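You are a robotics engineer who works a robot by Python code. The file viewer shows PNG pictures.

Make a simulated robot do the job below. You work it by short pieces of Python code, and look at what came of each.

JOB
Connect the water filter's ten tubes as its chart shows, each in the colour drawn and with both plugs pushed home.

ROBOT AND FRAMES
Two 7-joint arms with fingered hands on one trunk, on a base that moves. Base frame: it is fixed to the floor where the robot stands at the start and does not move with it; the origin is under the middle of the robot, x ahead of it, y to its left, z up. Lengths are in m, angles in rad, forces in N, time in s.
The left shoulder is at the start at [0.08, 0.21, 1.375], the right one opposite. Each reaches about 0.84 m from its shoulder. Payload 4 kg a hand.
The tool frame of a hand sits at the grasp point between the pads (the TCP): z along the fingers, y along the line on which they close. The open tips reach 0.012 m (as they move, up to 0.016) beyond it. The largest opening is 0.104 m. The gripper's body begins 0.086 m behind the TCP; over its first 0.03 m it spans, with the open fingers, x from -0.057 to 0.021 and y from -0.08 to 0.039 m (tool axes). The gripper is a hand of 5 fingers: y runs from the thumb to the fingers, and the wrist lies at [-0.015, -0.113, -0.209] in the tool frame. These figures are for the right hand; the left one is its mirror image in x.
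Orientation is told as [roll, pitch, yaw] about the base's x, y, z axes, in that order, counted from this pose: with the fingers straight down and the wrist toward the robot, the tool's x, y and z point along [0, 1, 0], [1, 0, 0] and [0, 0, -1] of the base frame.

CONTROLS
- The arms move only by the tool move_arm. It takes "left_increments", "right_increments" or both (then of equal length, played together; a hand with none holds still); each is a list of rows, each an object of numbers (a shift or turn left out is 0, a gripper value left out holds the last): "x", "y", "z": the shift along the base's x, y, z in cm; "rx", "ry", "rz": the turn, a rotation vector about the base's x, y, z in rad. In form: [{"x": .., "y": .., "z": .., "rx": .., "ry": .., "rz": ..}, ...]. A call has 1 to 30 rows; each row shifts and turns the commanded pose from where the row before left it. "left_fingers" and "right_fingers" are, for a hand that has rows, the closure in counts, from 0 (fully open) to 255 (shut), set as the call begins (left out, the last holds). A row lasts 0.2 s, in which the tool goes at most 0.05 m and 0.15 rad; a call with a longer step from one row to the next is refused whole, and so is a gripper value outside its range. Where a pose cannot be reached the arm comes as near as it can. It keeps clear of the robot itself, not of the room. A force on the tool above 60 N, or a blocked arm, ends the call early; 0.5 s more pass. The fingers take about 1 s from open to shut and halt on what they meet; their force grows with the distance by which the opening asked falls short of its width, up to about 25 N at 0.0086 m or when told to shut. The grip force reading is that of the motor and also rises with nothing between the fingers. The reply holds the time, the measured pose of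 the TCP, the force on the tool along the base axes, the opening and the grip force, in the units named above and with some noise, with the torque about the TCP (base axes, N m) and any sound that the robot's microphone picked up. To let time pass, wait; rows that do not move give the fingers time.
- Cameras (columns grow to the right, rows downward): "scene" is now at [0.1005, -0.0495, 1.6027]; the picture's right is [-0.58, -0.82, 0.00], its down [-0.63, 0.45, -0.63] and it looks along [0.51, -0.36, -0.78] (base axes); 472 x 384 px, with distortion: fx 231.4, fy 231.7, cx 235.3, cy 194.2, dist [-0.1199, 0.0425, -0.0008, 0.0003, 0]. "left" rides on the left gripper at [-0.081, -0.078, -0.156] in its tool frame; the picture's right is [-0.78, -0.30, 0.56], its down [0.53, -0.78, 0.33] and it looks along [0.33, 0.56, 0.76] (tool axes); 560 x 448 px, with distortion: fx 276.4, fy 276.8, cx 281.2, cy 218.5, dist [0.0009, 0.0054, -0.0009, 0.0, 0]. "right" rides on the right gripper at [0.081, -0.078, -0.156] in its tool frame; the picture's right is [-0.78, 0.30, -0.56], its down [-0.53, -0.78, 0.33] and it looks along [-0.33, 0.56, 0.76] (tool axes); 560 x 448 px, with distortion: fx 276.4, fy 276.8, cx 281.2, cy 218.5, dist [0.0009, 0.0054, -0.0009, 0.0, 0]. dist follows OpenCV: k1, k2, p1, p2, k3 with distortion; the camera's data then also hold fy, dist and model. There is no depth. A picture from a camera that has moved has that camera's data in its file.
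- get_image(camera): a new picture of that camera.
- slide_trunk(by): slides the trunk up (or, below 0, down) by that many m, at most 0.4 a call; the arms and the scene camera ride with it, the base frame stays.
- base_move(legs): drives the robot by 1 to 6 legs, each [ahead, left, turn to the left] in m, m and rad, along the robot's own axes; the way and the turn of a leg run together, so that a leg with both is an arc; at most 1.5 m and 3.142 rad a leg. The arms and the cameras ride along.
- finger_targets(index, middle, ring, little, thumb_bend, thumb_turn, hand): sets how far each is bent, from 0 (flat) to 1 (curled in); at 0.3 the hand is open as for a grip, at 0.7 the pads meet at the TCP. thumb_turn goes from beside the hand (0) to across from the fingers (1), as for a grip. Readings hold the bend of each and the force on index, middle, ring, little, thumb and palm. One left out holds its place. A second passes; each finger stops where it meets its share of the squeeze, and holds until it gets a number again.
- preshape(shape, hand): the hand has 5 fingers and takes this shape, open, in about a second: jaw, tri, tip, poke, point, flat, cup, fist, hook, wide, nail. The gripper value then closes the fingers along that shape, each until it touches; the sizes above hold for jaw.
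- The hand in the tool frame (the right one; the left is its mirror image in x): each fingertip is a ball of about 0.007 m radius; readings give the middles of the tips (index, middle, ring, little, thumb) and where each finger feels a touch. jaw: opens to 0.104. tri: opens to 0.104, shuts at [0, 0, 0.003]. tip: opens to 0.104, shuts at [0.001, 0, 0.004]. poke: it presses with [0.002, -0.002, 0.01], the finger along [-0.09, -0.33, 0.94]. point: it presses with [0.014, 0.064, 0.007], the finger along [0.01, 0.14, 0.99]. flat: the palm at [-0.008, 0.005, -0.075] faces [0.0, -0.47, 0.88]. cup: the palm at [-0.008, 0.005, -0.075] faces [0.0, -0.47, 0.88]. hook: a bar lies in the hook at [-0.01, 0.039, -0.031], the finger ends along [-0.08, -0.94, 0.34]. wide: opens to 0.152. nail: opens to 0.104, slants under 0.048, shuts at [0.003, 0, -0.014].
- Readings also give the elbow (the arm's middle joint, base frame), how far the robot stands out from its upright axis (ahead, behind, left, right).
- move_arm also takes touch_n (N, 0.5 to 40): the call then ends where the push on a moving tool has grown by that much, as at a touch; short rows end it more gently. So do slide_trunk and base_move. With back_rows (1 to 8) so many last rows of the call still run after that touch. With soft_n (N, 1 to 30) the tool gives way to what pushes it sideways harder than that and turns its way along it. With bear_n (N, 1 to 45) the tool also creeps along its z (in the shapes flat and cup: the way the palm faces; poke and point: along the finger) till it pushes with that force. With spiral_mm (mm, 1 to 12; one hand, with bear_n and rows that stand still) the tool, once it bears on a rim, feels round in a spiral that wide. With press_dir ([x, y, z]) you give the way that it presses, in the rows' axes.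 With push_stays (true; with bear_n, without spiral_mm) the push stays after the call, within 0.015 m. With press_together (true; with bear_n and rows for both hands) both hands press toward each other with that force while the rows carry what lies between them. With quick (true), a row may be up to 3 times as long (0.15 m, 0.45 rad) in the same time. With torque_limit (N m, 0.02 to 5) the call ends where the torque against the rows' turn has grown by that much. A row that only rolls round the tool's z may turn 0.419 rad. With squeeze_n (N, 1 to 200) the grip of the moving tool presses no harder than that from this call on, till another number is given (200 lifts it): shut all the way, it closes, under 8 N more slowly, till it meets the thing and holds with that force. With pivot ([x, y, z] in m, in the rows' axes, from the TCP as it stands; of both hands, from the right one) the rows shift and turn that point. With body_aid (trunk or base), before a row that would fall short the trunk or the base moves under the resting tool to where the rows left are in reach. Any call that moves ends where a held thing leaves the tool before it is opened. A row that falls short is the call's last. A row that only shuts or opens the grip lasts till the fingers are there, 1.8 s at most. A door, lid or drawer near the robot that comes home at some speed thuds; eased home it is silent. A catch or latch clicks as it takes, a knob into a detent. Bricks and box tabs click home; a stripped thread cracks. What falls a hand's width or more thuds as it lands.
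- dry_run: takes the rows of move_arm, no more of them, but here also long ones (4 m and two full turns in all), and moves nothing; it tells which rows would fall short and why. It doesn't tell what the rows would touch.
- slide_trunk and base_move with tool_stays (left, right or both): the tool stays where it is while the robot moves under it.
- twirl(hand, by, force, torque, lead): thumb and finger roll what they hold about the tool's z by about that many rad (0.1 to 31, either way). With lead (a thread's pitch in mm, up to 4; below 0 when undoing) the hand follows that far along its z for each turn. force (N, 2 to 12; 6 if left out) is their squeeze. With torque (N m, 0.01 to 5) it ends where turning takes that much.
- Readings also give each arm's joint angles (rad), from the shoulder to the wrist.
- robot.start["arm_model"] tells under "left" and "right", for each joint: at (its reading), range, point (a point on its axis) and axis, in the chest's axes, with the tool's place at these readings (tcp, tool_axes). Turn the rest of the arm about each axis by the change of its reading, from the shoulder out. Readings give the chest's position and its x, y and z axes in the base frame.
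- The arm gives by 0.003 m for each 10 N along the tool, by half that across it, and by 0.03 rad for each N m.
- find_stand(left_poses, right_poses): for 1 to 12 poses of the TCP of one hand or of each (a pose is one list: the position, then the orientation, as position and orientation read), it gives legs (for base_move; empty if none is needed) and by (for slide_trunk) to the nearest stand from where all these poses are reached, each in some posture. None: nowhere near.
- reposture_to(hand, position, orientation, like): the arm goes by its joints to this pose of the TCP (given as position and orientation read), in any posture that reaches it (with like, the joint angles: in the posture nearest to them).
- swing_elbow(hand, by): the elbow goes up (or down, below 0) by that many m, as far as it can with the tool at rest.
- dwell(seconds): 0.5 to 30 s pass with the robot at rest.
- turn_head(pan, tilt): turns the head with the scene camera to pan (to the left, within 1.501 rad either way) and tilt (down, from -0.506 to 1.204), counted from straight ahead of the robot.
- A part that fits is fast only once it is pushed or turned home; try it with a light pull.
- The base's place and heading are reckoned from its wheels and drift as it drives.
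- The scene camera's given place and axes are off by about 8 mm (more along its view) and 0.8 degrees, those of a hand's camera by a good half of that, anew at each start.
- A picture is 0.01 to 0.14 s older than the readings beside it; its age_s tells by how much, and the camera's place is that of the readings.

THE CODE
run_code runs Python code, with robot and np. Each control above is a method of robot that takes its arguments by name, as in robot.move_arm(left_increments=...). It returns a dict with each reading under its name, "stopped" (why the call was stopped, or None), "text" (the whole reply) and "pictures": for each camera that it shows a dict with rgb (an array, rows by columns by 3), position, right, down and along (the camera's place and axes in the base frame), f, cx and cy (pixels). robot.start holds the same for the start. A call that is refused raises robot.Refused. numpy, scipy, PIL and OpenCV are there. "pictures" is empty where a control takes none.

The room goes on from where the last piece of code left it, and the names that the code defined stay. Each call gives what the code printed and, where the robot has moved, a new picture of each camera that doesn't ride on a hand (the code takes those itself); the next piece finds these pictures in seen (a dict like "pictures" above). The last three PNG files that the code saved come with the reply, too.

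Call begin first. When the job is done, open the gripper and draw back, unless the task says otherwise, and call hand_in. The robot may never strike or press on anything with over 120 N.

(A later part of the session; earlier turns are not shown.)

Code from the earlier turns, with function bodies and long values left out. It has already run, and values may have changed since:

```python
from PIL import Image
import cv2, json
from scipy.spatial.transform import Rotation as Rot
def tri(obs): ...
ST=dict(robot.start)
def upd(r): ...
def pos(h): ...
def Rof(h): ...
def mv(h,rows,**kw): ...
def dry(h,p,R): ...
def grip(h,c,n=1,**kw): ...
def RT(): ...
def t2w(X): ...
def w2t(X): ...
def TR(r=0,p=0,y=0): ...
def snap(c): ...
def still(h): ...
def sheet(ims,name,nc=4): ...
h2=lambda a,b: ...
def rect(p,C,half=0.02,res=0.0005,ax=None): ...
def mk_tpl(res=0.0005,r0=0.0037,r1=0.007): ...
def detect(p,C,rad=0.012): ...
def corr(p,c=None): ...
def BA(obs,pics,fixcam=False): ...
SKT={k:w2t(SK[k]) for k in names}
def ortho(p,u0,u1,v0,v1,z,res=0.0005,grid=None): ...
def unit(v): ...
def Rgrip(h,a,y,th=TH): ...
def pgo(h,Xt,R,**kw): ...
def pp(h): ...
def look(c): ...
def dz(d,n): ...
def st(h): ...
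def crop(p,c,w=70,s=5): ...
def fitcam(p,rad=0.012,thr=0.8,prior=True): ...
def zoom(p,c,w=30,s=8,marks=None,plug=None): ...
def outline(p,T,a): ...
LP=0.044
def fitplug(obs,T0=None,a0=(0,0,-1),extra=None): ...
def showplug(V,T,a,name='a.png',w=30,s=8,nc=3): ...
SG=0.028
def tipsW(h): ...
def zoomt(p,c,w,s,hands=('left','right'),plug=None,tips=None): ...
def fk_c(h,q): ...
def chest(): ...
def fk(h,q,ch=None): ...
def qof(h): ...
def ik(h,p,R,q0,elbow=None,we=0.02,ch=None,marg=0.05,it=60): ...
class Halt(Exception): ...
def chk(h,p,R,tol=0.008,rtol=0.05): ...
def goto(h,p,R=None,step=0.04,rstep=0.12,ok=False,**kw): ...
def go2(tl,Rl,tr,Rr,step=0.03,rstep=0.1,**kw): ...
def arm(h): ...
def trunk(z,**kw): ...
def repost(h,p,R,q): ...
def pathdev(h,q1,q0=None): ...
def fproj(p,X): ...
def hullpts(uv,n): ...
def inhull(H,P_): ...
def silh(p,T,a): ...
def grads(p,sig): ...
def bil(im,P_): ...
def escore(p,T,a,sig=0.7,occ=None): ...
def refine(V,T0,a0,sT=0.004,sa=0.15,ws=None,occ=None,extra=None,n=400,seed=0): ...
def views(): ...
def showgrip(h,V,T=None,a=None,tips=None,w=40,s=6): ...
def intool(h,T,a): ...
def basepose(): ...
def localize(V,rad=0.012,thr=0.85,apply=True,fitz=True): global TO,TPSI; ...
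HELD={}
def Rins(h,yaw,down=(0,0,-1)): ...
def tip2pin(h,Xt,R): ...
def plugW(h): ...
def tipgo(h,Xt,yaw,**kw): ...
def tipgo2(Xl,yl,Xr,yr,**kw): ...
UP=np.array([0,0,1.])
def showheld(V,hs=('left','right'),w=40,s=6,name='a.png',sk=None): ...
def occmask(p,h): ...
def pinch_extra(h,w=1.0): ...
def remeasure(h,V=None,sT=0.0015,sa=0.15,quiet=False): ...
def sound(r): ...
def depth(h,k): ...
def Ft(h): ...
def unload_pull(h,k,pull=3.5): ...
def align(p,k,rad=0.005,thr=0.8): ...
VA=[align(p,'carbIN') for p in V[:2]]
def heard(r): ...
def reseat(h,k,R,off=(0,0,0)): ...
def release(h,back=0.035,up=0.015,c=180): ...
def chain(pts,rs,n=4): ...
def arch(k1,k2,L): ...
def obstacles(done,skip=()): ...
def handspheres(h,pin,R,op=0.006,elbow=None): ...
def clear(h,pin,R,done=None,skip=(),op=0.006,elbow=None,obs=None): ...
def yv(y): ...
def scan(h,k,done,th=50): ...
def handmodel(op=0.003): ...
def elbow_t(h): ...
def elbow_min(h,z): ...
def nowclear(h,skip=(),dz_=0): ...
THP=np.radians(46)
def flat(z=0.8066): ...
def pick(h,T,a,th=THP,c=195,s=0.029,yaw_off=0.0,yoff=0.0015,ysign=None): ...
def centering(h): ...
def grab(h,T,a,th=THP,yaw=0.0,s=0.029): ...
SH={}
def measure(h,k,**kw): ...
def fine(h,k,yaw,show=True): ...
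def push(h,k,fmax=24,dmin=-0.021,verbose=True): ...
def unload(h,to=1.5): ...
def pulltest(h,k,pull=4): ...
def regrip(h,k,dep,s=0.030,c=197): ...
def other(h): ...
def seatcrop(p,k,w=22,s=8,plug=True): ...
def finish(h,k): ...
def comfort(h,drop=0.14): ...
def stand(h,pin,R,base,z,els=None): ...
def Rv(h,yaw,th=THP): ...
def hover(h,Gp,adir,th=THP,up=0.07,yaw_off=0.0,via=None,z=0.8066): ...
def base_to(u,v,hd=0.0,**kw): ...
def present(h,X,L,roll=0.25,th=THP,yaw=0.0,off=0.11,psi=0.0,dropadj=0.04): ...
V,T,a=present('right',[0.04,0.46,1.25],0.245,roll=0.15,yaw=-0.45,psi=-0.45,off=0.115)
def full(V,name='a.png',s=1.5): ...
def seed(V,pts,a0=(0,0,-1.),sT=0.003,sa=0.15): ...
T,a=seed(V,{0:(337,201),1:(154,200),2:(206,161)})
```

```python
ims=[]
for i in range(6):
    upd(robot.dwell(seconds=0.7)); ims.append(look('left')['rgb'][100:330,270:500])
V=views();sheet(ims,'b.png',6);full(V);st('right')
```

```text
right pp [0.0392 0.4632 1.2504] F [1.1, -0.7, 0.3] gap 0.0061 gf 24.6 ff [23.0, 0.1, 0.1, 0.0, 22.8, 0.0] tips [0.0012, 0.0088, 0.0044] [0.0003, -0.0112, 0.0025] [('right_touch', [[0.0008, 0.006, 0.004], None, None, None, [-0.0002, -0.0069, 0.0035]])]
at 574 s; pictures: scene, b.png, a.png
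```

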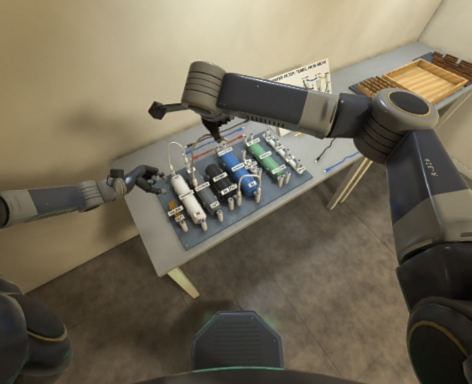

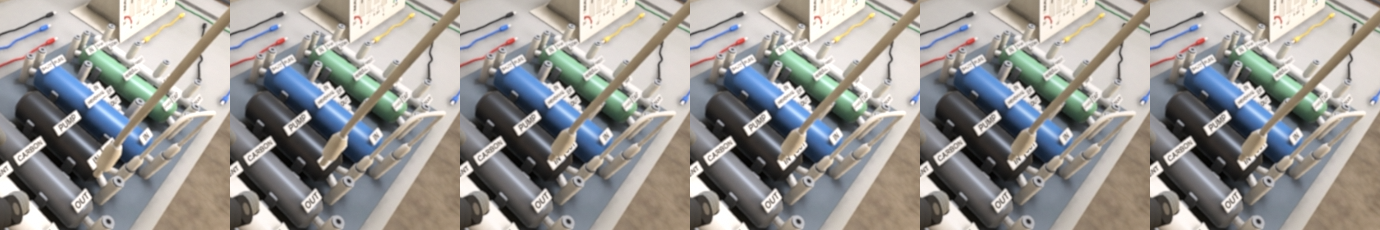

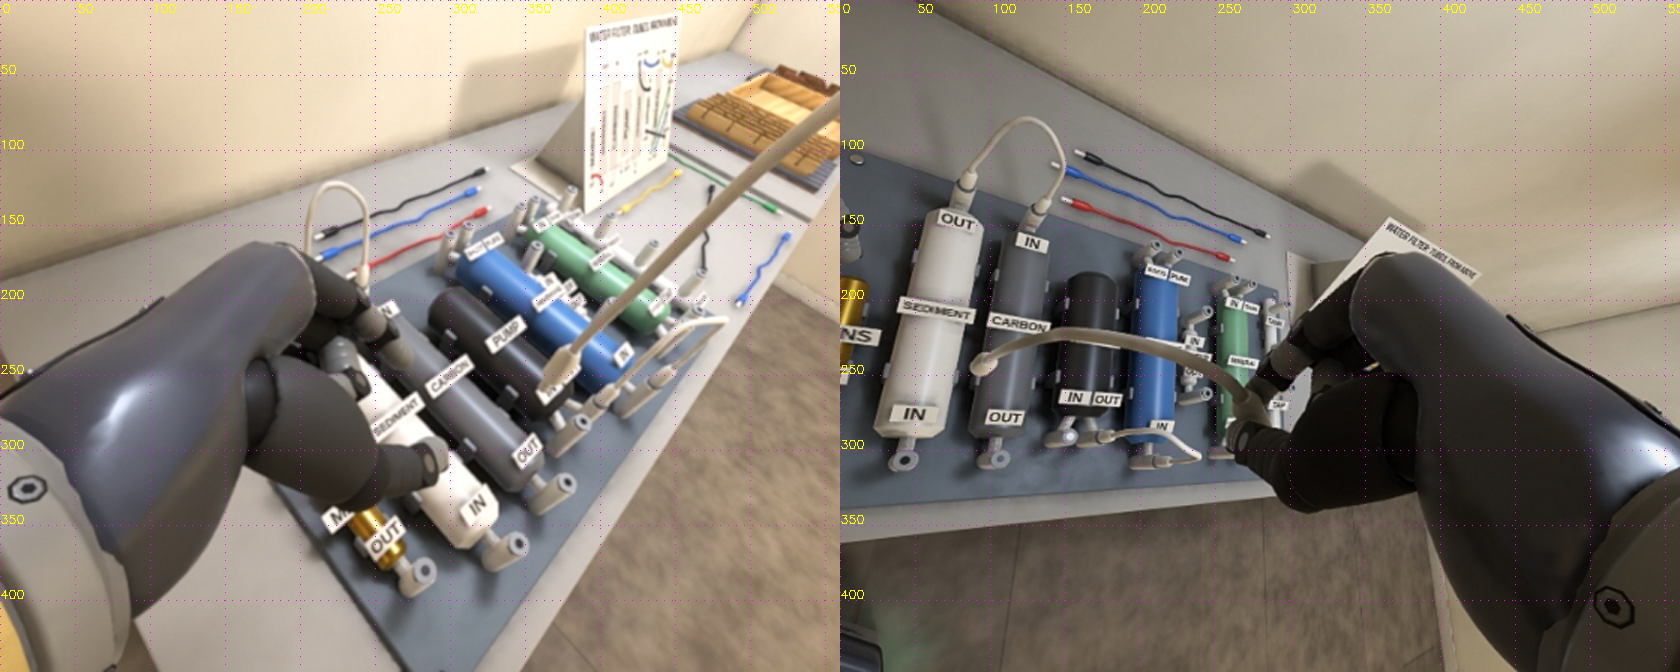

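```python
T,a=seed(V,{0:(373,243),1:(96,243)})
Image.open('a.png').save('b.png')
R=Rgrip('left',a@RT(),yv(-0.35),THP);t=dry('left',T-a*0.031,R);print(t[:100])
if t.startswith('every'): V5=grab('left',T,a,yaw=-0.35,s=0.031);arm('left')
```

```text
[0.0932 0.5367 1.0426] [0.0012 0.0012]
refine [0.093  0.5373 1.0165] [-0.0172  0.0139 -0.9998] [np.float64(0.42), np.float64(0.61), np.float64(0.53)]
every row is in reach
left fingertips at the last pose, as now bent (base frame): [[0.68, 0.12, 1.04
refine [0.087  0.5394 1.0159] [-0.0289  0.0181 -0.9994] [np.float64(0.44), np.float64(0.55), np.float64(0.45)]
adj [-0.0061  0.0012 -0.0018]
left pp [0.0879 0.5366 1.0455] F [0.7, 0.7, 0.4] gap 0.0082 gf 3.9 ff [3.4, 0.1, 0.1, 0.1, 3.5, 0.0] tips [-0.0014, 0.0117, 0.0045] [0.0003, -0.0123, 0.003] [('left_touch', [[-0.0002, 0.0067, 0.0025], None, None, None, [0.0009, -0.0061, 0.0023]])]
centering [ 0.0017  0.     -0.0026]
left q [ 0.935  1.087 -2.046  1.316  0.737 -0.079  1.492] sh [-0.2895  0.859   1.4636] el [-0.0471  0.9779  1.3315] wr [0.0406 0.73   1.1857]
at 581 s; pictures: scene, b.png, a.png
```

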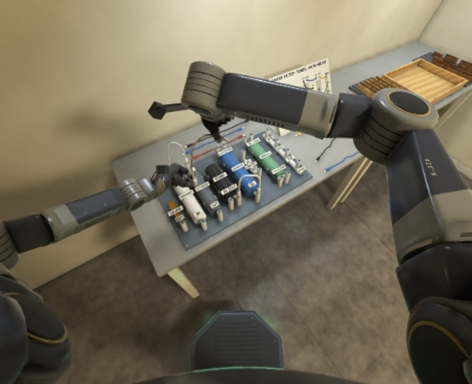

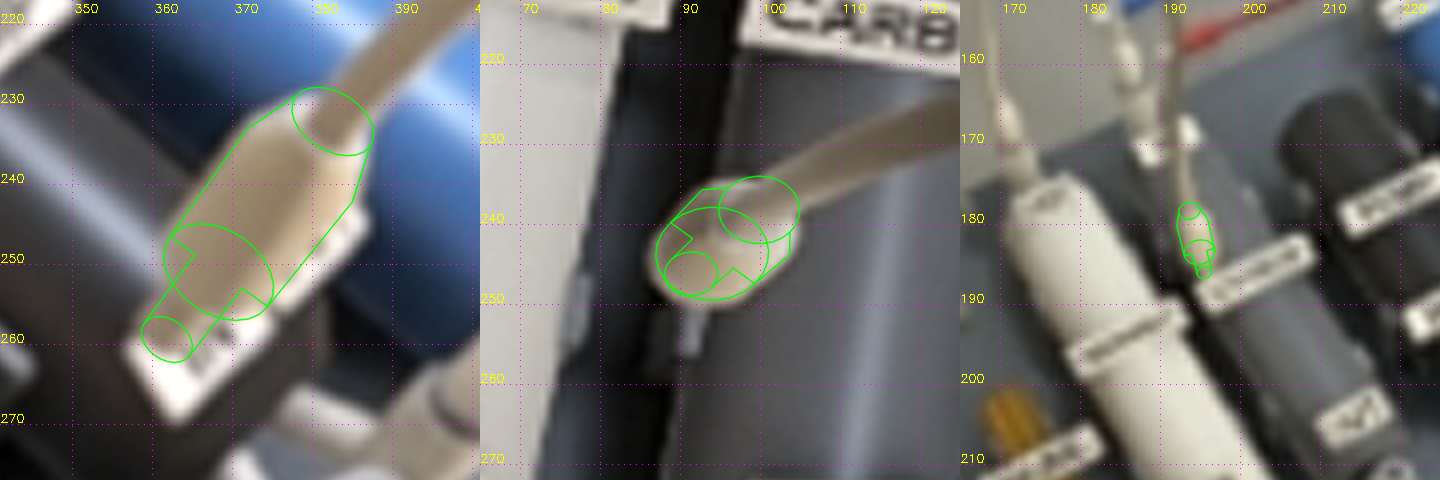

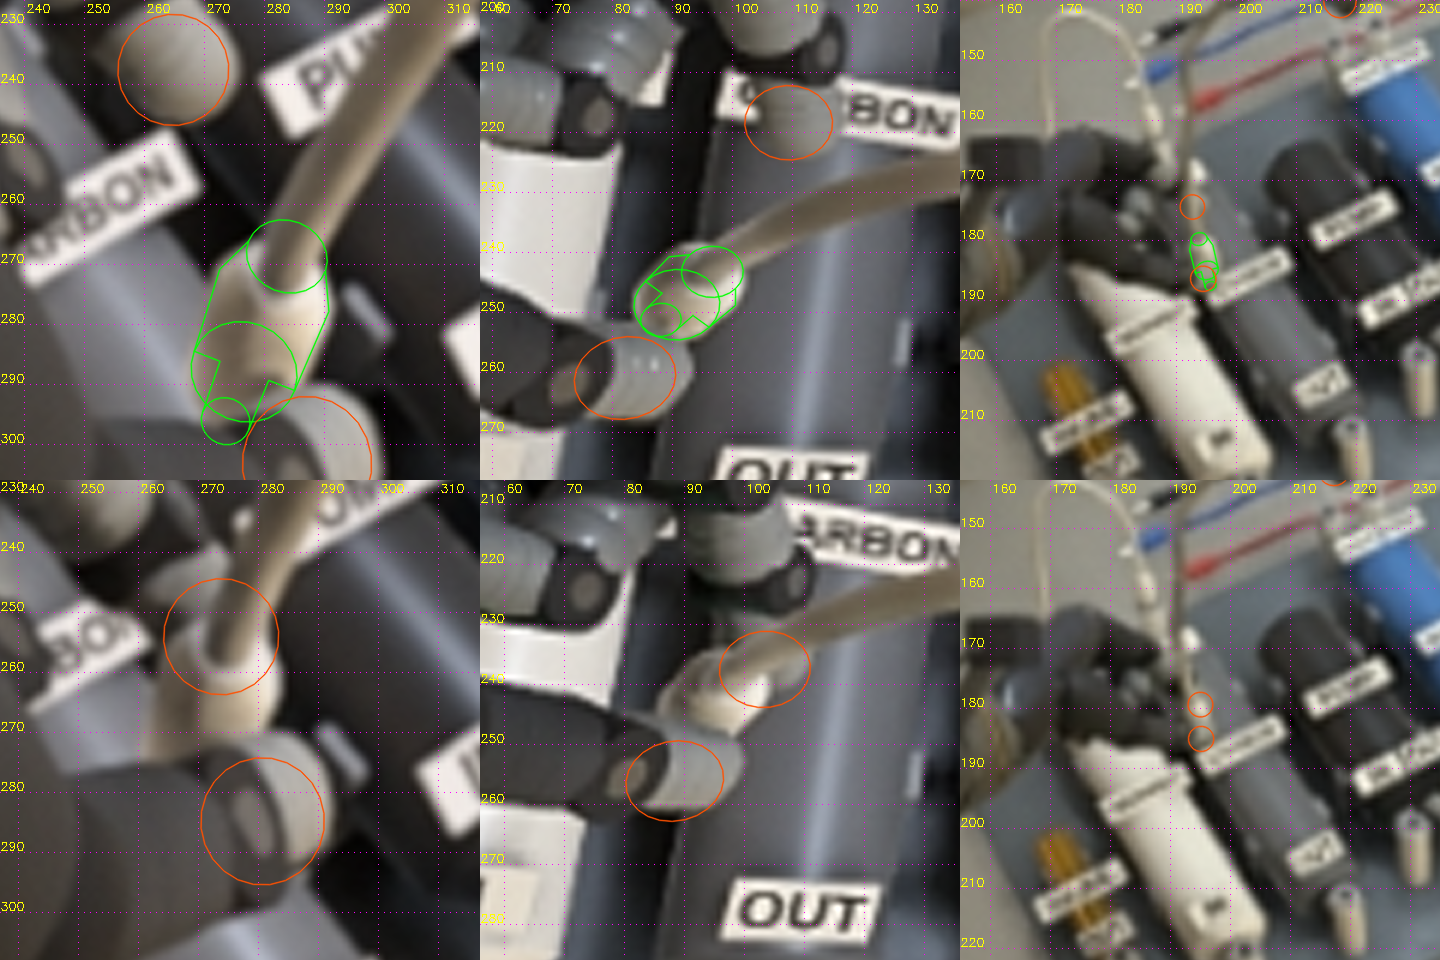

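```python
def centering_avg(h,n=3):
    L_=[]
    for i in range(n):
        c=centering(h)
        if c is not None: L_.append(c)
        still(h)
    if not L_: return None
    d=np.mean(L_,0); at=HELD[h][1]; return d-at*(d@at)
def recenter(h,d):
    R=Rof(h); P0=pos(h); grip(h,192,1); goto(h,P0+R@d,R,step=0.004); upd(robot.dwell(seconds=0.8)); grip(h,255,1,squeeze_n=4)
    HELD[h]=(HELD[h][0],HELD[h][1]); print('recentred',centering_avg(h))
d=centering_avg('left');print(d)
if np.linalg.norm(d)>0.0018: recenter('left',d)
sheet(showgrip('left',views()),'b.png',3)
grip('left',255,2,squeeze_n=26);st('left')
```

```text
[ 0.0023 -0.     -0.0024]
recentred [-0.0001  0.      0.0001]
left pp [0.0893 0.5401 1.0472] F [-0.4, 0.0, -0.3] gap 0.0014 gf 25.5 ff [25.6, 0.0, 0.0, 0.1, 25.7, 0.0] tips [-0.0014, 0.0099, 0.0041] [-0.0001, -0.0114, 0.0031] [('left_touch', [[-0.0006, 0.0062, 0.0042], None, None, None, [0.0, -0.0062, 0.0036]])]
at 589 s; pictures: scene, b.png
```

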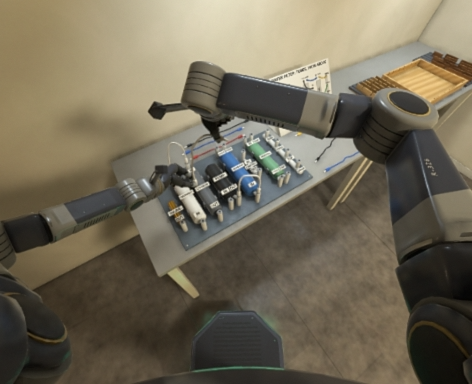

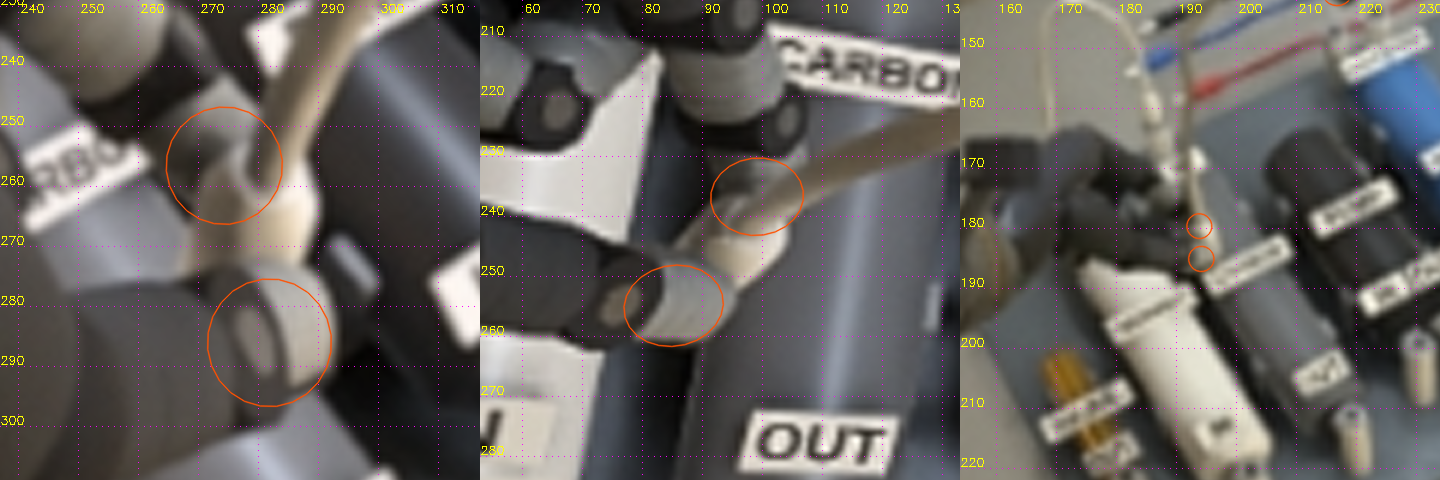

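```python
YL,YR=0.1,-0.9
tipgo2([0.03,0.49,1.08],YL,[-0.055,0.405,1.09],YR)
comfort('left',0.17);comfort('right',0.17)
trunk(1.32)
localize(views())
tipgo2(SKT['carbOUT']+0.02*UP,YL,[-0.055,0.405,0.915],YR,step=0.02);arm('left');arm('right')
V=measure('left','carbOUT',sa=0.25);st('left');st('right')
```

```text
loc n 28 d [-0.0065  0.0099 -0.0001  0.0077] med 0.3 max 0.8 TOz -0.001
left q [ 0.77   0.874 -1.969  1.62  -0.229 -0.949  2.531] sh [-0.2782  0.8541  1.32  ] el [-0.0529  0.9228  1.1332] wr [-0.092   0.6321  1.0668]
right q [ 1.052  0.86  -2.032  1.737 -0.117 -0.599  2.145] sh [-0.4984  0.4965  1.3204] el [-0.5242  0.264   1.1315] wr [-0.2579  0.3929  1.0777]
 align left ['pumpIN'] [ 0.2 -0.7  0.5]
 align right ['pumpIN', 'carbOUT', 'mainsOUT', 'sedIN'] [-0.1  0.3  1. ]
refine [0.0378 0.4869 0.9045] [-0.0663  0.314  -0.9471] [np.float64(0.39), np.float64(0.39)]
left tip [ 0.0245 -0.0019  0.0171] axis [ 0.9026 -0.0478  0.4278] theta 64.6 s_grip 0.0298 off [ 0.0001 -0.0007 -0.0002]
offset [-2.   5.1 21.8]
left pp [0.0401 0.4794 0.9319] F [0.7, 0.4, -0.2] gap 0.0007 gf 24.2 ff [24.3, 0.0, 0.0, 0.1, 24.2, 0.1] tips [-0.0002, 0.0087, 0.0047] [-0.0045, -0.0111, 0.0035] [('left_touch', [[-0.0022, 0.0052, 0.0037], None, None, None, [-0.0038, -0.0067, 0.0041]])]
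right pp [-0.0553  0.4022  0.9457] F [-0.5, 0.5, 0.5] gap 0.0059 gf 25.1 ff [23.5, 0.0, 0.0, 0.1, 23.4, 0.0] tips [0.0012, 0.0088, 0.0044] [0.0012, -0.0101, 0.0034] [('right_touch', [[0.0013, 0.0061, 0.0048], None, None, None, [0.0009, -0.0061, 0.0035]])]
at 599 s; pictures: scene, a.png
```

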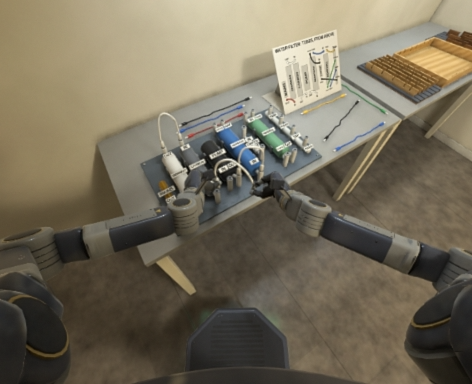

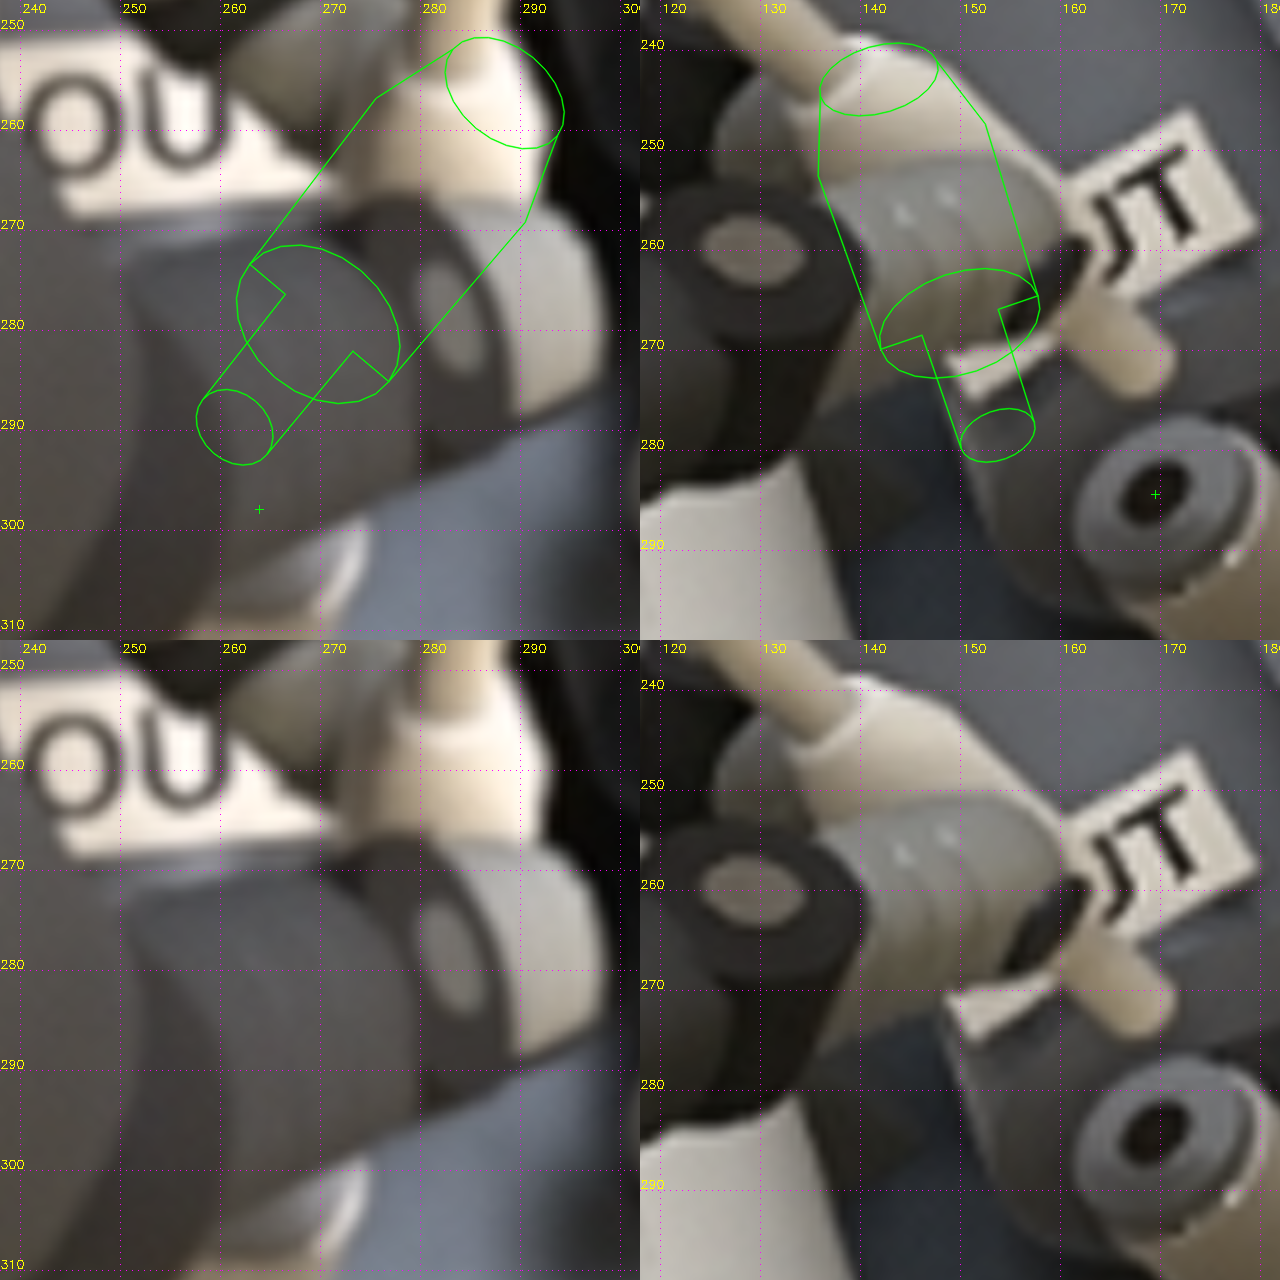

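```python
def manual(h,k,obs,ref=True):
    "obs: list of (view index, s, uv) in VA"
    i=0 if h=='left' else 1
    t=[x for x in ST[h+'_touch'] if x is not None]; c=pos(h)+RT()@SH[h]+Rof(h)@np.mean(t,0)
    T0,a0=plugW(h)
    T,a=fitplug([(VA[j],s,u) for j,s,u in obs],T0=T0,a0=a0,extra=lambda T,a:np.cross(c-T,a)/0.001*0.7)
    if ref: T,a=refine(VA,T,a,sT=0.0006,sa=0.025,occ=[occmask(p,h) for p in VA],n=150)
    HELD[h]=intool(h,T,a); print('offset',np.round(depth(h,k)*1000,1),a@RT())
    sheet([zoom(p,fproj(p,(T-a*0.015)[None])[0],32,10,plug=(T,a),marks=[t2w(SKT[k])]) for p in VA],'a.png',2)
manual('left','carbOUT',[(1,0,(168,271.5)),(1,LP,(137.5,243)),(0,LP,(283.5,252.5))])
```

```text
res [-0.04  0.25 -0.53 -0.38 -0.01  0.6  -0.   -1.04 -0.48  0.18]
refine [0.0361 0.4734 0.9035] [-0.1364 -0.0582 -0.9889] [np.float64(0.38), np.float64(0.54)]
left tip [ 0.016  -0.005   0.0272] axis [ 0.6794 -0.1565  0.7168] theta 43.5 s_grip 0.0297 off [ 0.0018 -0.0008 -0.0019]
offset [-3.7 -8.4 20.8] [-0.1364 -0.0582 -0.9889]
at 599 s; pictures: a.png
```

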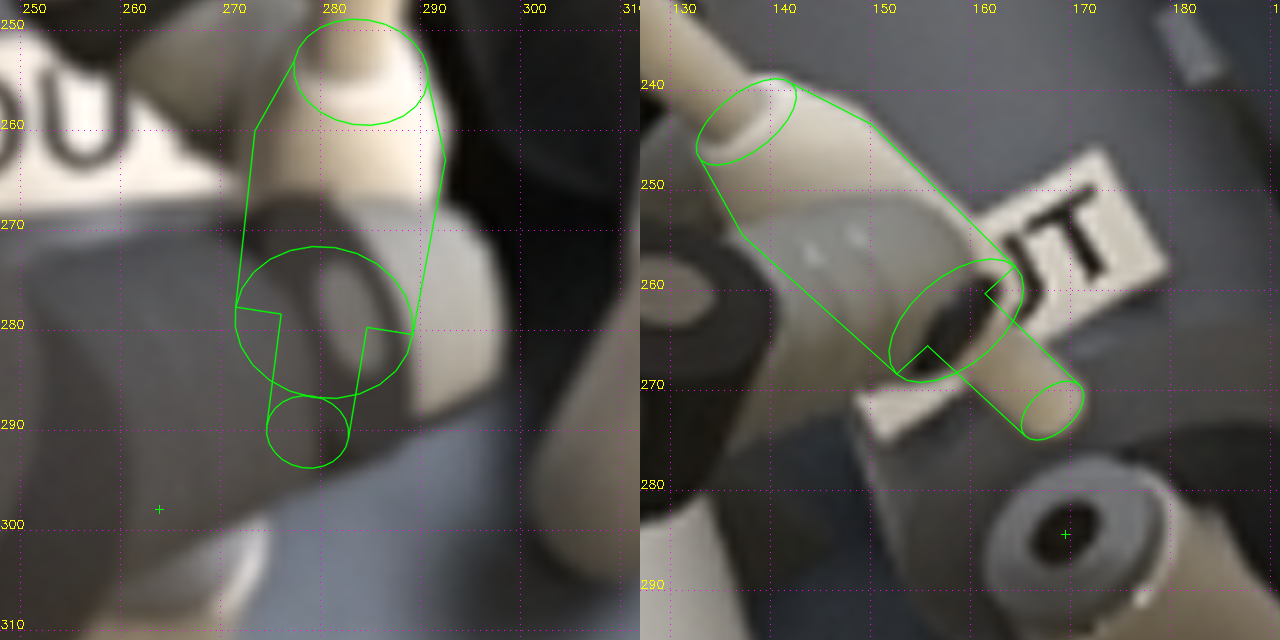

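```python
tipgo('left',SKT['carbOUT']+0.016*UP,YL,step=0.006,rstep=0.05)
measure('left','carbOUT',sT=0.001,sa=0.1,n=200);Image.open('a.png').save('b.png')
fine('left','carbOUT',YL)
res=push('left','carbOUT')
if res=='snap': finish('left','carbOUT')
```

```text
align left ['pumpIN'] [-1.4  1.  -1.5]
 align right ['pumpIN', 'carbOUT', 'mainsOUT', 'sedIN'] [-0.2  0.3  1. ]
refine [0.041  0.4794 0.8988] [ 0.0712 -0.1248 -0.9896] [np.float64(0.44), np.float64(0.33)]
left tip [ 0.0161 -0.0035  0.0285] axis [ 0.581  -0.1009  0.8076] theta 35.7 s_grip 0.0289 off [ 0.0011 -0.0001 -0.0008]
offset [ 1.2 -2.4 16.1]
 align left ['pumpIN'] [-1.1  0.2 -0.7]
 align right ['pumpIN', 'carbOUT', 'mainsOUT', 'sedIN'] [-0.2  0.2  1. ]
refine [0.0394 0.4841 0.8913] [-0.0513  0.1099 -0.9926] [np.float64(0.33), np.float64(0.43)]
left tip [ 0.0163 -0.0054  0.0274] axis [ 0.6674 -0.1419  0.731 ] theta 42.4 s_grip 0.0306 off [ 0.0017  0.0002 -0.0015]
offset [-0.5  2.3  8.6]
pre [ 1.2 -0.6  2.5]
push carbOUT rim 2.6/2 2.5/4 | lat [ 1.2 -0.2] [-1.3  0.5]
at 604 s; pictures: scene, b.png, a.png
```

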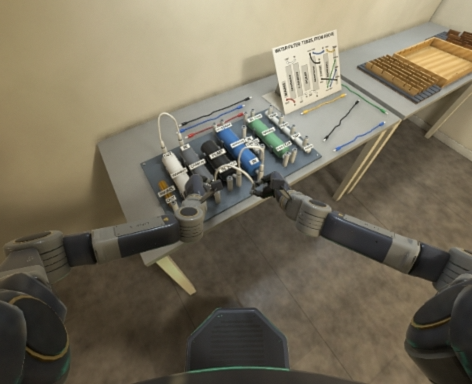

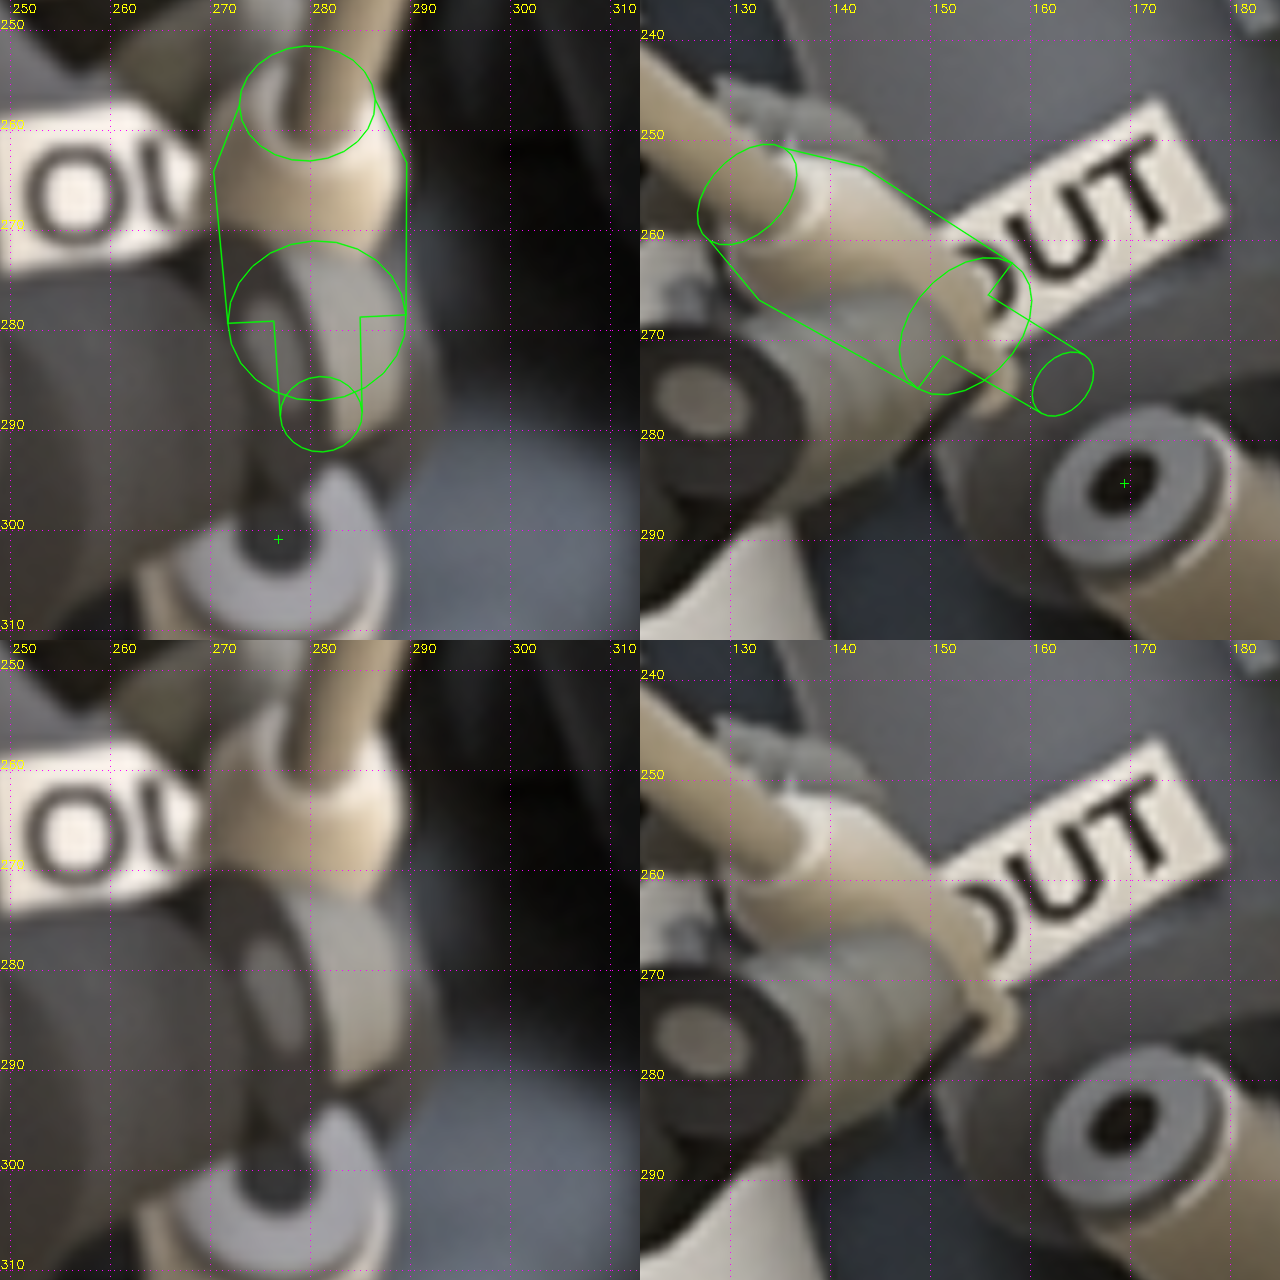

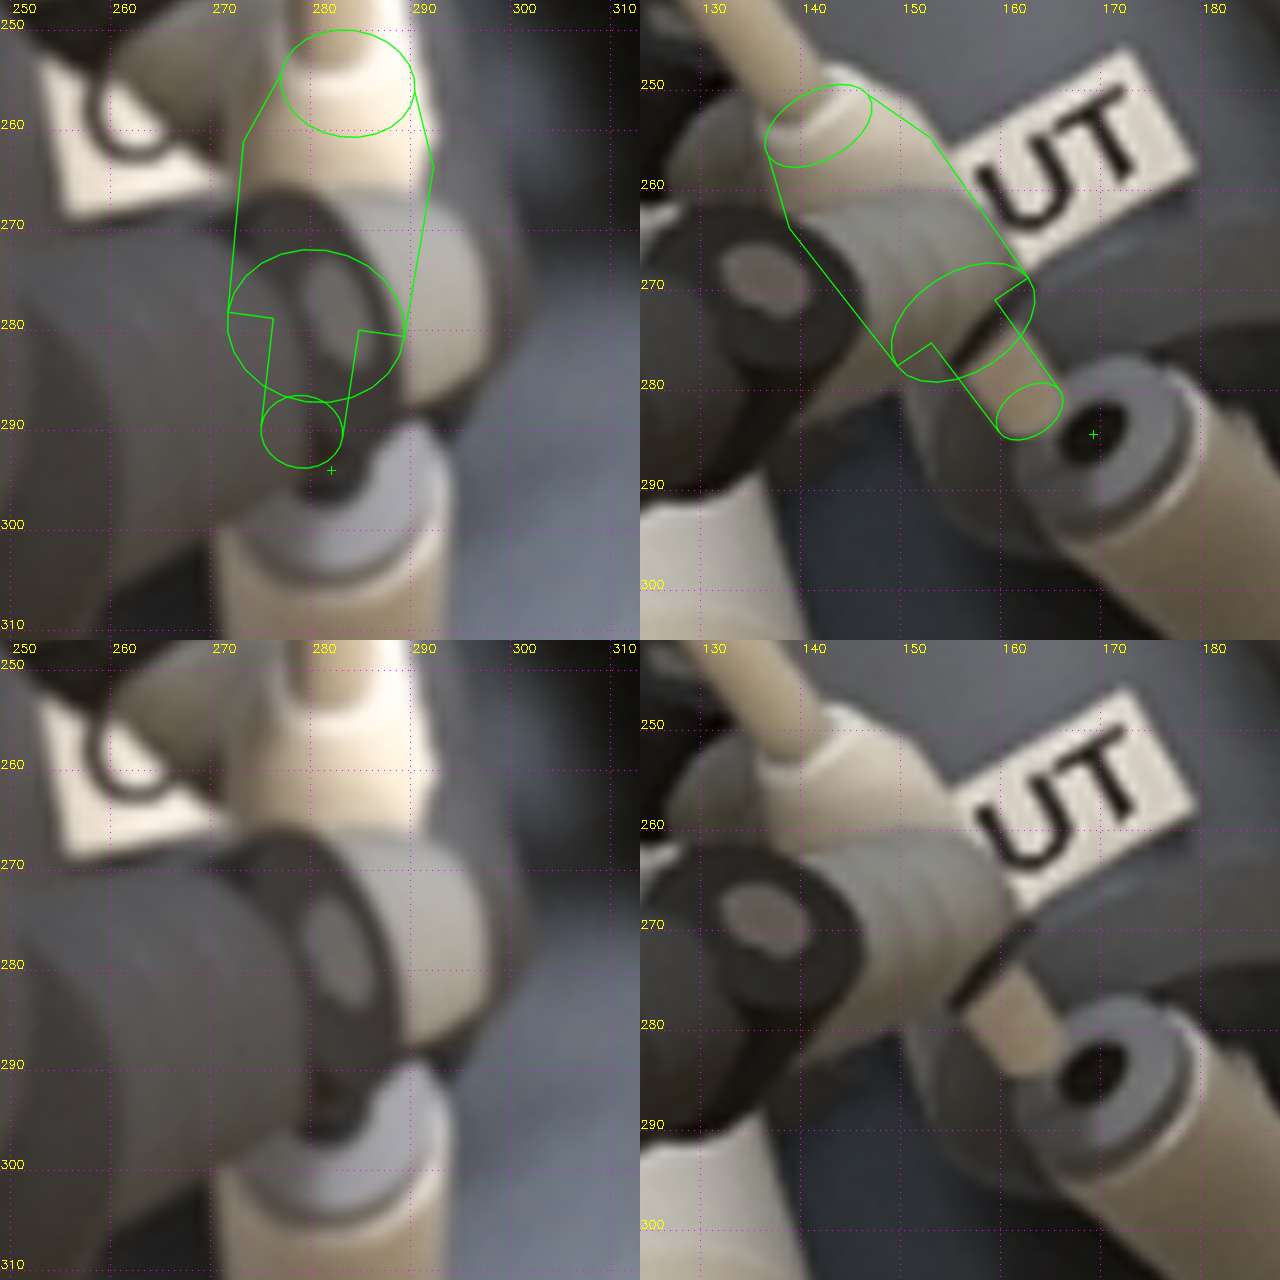

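```python
mv('left',dz(0.004,3))
grip('left',255,1,squeeze_n=13);grip('right',255,1,squeeze_n=14)
for i in range(6):
    still('left');print(ST['left_fingertips'][0],ST['left_fingertips'][4],ST['left_finger forces'][0],ST['right_fingertips'][0],ST['right_fingertips'][4],ST['right_finger forces'][0])
V=measure('left','carbOUT',sT=0.0015,sa=0.12,n=300)
```

```text
[-0.011, 0.007, 0.0057] [-0.0011, -0.0119, 0.0046] 12.1 [0.005, 0.0087, 0.004] [0.0004, -0.0112, 0.0012] 13.4
[-0.0012, 0.0093, 0.0055] [-0.0058, -0.0115, 0.0042] 13.3 [0.0024, 0.0099, 0.0045] [0.0026, -0.0118, 0.0028] 12.9
[-0.0012, 0.0093, 0.0055] [-0.0061, -0.0123, 0.0029] 14.2 [0.0018, 0.011, 0.0036] [0.0054, -0.0111, 0.0023] 12.6
[-0.0012, 0.0093, 0.0055] [-0.0037, -0.0122, 0.0031] 14.4 [0.0018, 0.011, 0.0036] [0.0054, -0.0111, 0.0023] 12.6
[-0.0012, 0.0093, 0.0055] [-0.0037, -0.0121, 0.004] 13.7 [0.0018, 0.011, 0.0036] [0.0054, -0.0111, 0.0023] 12.7
[-0.0012, 0.0093, 0.0055] [-0.002, -0.0114, 0.004] 14.1 [0.0018, 0.011, 0.0036] [0.0035, -0.0112, 0.0029] 13.0
 align left ['pumpIN'] [-1.2 -0.1 -0.7]
 align right ['pumpIN', 'carbOUT', 'mainsOUT', 'sedIN'] [-0.2  0.3  1. ]
refine [0.0432 0.4835 0.8942] [ 0.0934 -0.0145 -0.9955] [np.float64(0.47), np.float64(0.45)]
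left tip [ 0.0178 -0.0026  0.0264] axis [ 0.6561 -0.0443  0.7534] theta 41.0 s_grip 0.0288 off [ 0.0006 -0.0003 -0.0005]
offset [ 3.4  1.7 11.5]
at 610 s; pictures: scene, a.png
```

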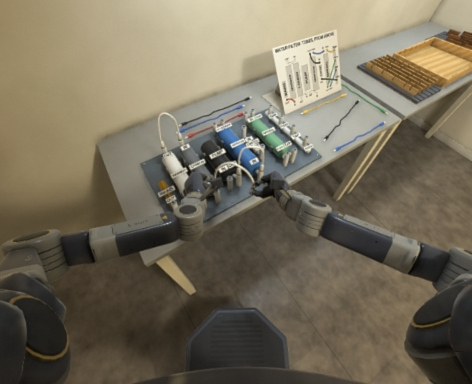

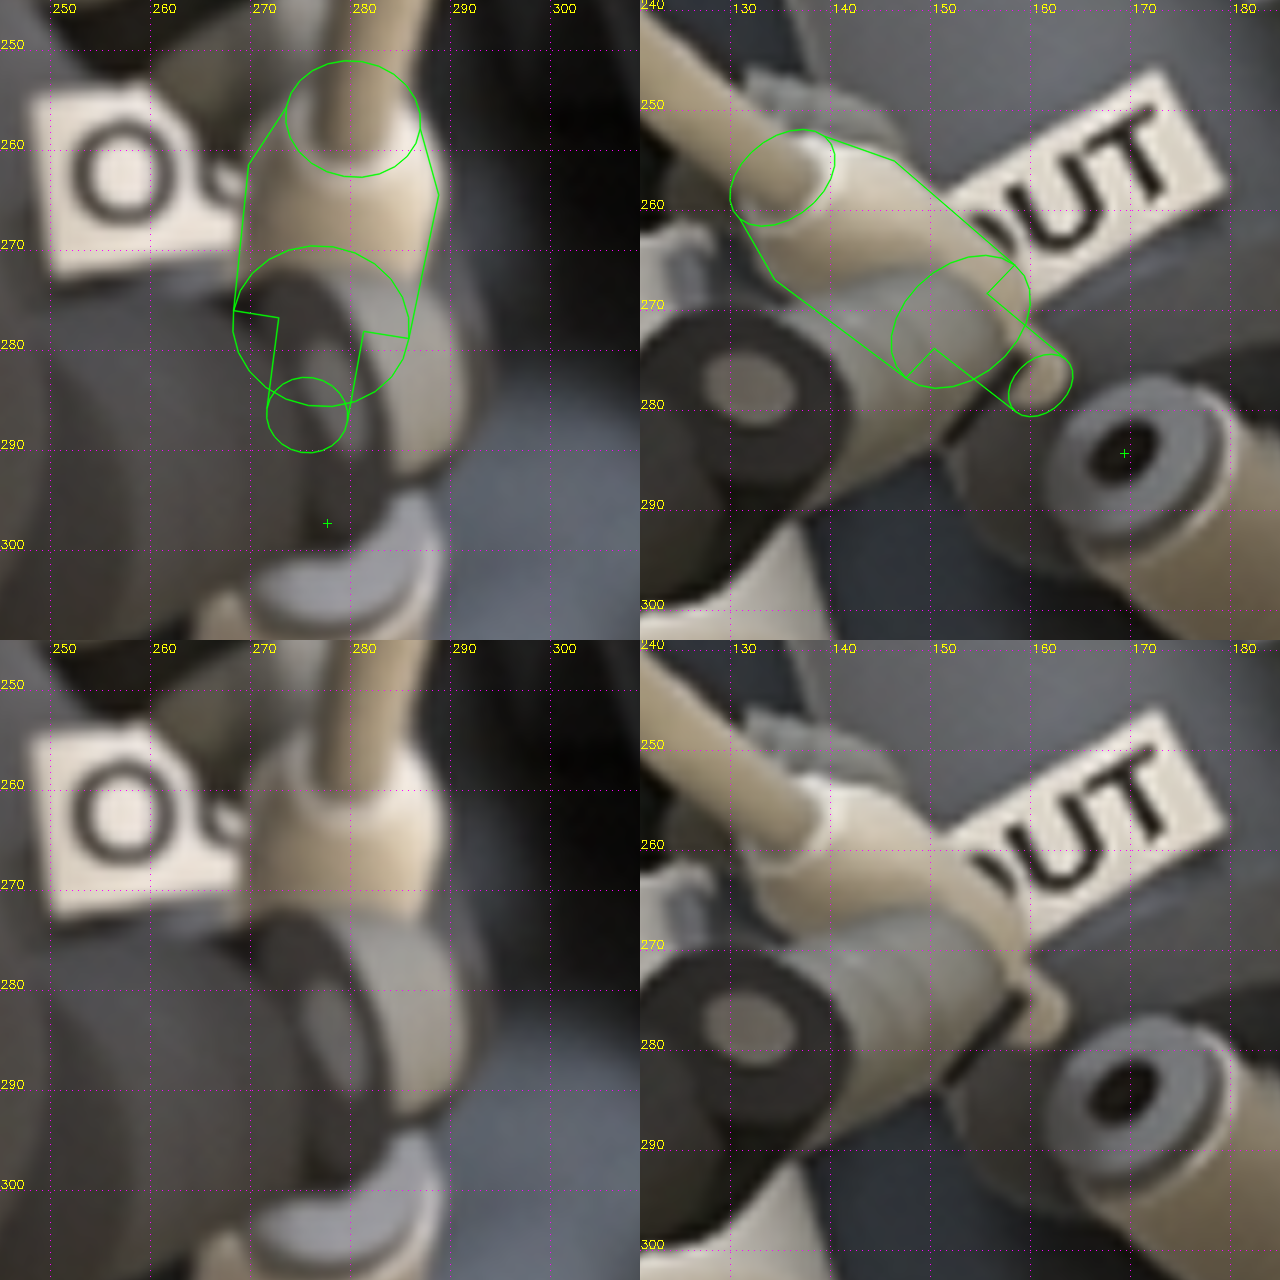

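```python
def logthumb(n=14):
    o=[]
    for i in range(n):
        still('left'); o.append([ST['time_s'],ST['left_fingertips'][0][0]*1000,ST['left_fingertips'][4][0]*1000,ST['left_touch'][4][0]*1000,ST['right_fingertips'][0][0]*1000,ST['right_fingertips'][4][0]*1000,ST['right_touch'][4][0]*1000])
    print(np.round(np.array(o).T,1))
logthumb()
```

```text
[[610.5 610.8 611.3 611.6 611.9 612.2 612.5 612.8 613.1 613.4 613.7 614.  614.3 614.6]
 [ -1.2  -1.2  -1.2  -1.2  -1.2  -1.2  -1.2  -1.2  -1.2  -1.2  -1.2  -1.2  -1.2  -1.2]
 [  0.2  -0.1  -0.1  -0.1  -0.1  -0.1  -0.1  -0.1  -0.1  -0.1  -0.1  -0.1  -0.1  -0.1]
 [  0.4   0.2   0.   -0.1   0.    0.2   1.1  -0.5   0.4  -0.1  -0.2   0.    0.7  -0.5]
 [  1.8   1.8   1.8   1.8   1.8   1.8   1.8   1.8   1.8   1.8   1.8   1.8   1.8   1.8]
 [  2.9   2.9   2.9   1.1   1.1   1.1   1.1   1.1   1.1   1.1   1.1   1.1   1.1   1.1]
 [  1.6   1.7   2.5   0.6   1.3   1.3   0.7   0.6   1.    1.2   1.    0.7   1.    0.5]]
at 615 s; pictures: scene
```

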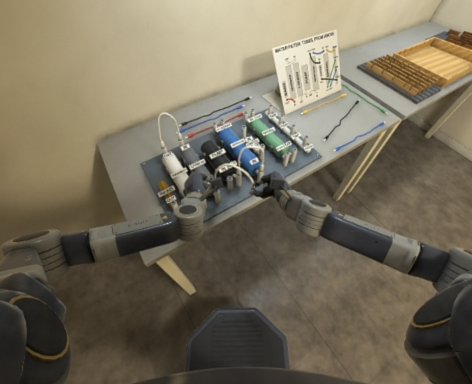

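```python
def insert(h,k,yaw,sq=24,weak=False):
    fine(h,k,yaw)
    res=push(h,k,fmax=6,dmin=-0.007)
    if res in('rim','stopped'): return res
    if res!='snap':
        if weak:
            push(h,k,fmax=6,dmin=-0.009); unload(h); regrip(h,k,depth(h,k)[2]+0.001)
        else: grip(h,255,1,squeeze_n=sq)
        res=push(h,k)
    if res=='snap': finish(h,k)
    return res
V=measure('left','carbOUT',sT=0.001,sa=0.1,n=300);Image.open('a.png').save('b.png')
print(insert('left','carbOUT',YL))
```

```text
align left ['pumpIN'] [-1.2 -0.1 -0.7]
 align right ['pumpIN', 'carbOUT', 'mainsOUT', 'sedIN'] [-0.2  0.3  0.9]
refine [0.0433 0.4835 0.894 ] [ 0.097  -0.0123 -0.9952] [np.float64(0.49), np.float64(0.44)]
left tip [ 0.0179 -0.0024  0.0265] axis [ 0.6575 -0.0405  0.7524] theta 41.2 s_grip 0.0289 off [ 0.0005  0.0001 -0.0004]
offset [ 3.5  1.7 11.3]
 align left ['pumpIN'] [-0.2  0.1 -0.2]
 align right ['pumpIN', 'carbOUT', 'mainsOUT', 'sedIN'] [-0.3  0.2  1. ]
refine [0.0396 0.4812 0.8921] [-0.0101 -0.0343 -0.9994] [np.float64(0.44), np.float64(0.45)]
left tip [ 0.0174 -0.002   0.0271] axis [ 0.6322 -0.0573  0.7727] theta 39.3 s_grip 0.029 off [ 0.0003 -0.0008 -0.0003]
offset [-0.2 -0.6  9.4]
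pre [1.  0.6 2.7]
push carbOUT deep 2.5/-0 1.2/1 -0.9/0 -1.3/2 -3.0/3 -2.6/4 -6.6/3 -7.9/4 | lat [1.3 0.3] [ 0.  -0.1]
push carbOUT snap -7.9/5 -8.5/8 -10.8/8 -9.7/12 -11.3/13 -13.8/9 heard: snap | lat [-1.4 -0.2] [0.1 0.8]
pull carbOUT F -4.9 moved mm 1.3 depth -12.5 
push carbOUT force -12.9/-1 -13.7/5 -14.1/6 -14.2/10 -15.2/13 | lat [0.  0.7] [-1.8  0.2]
snap
at 630 s; pictures: scene, b.png, a.png
```

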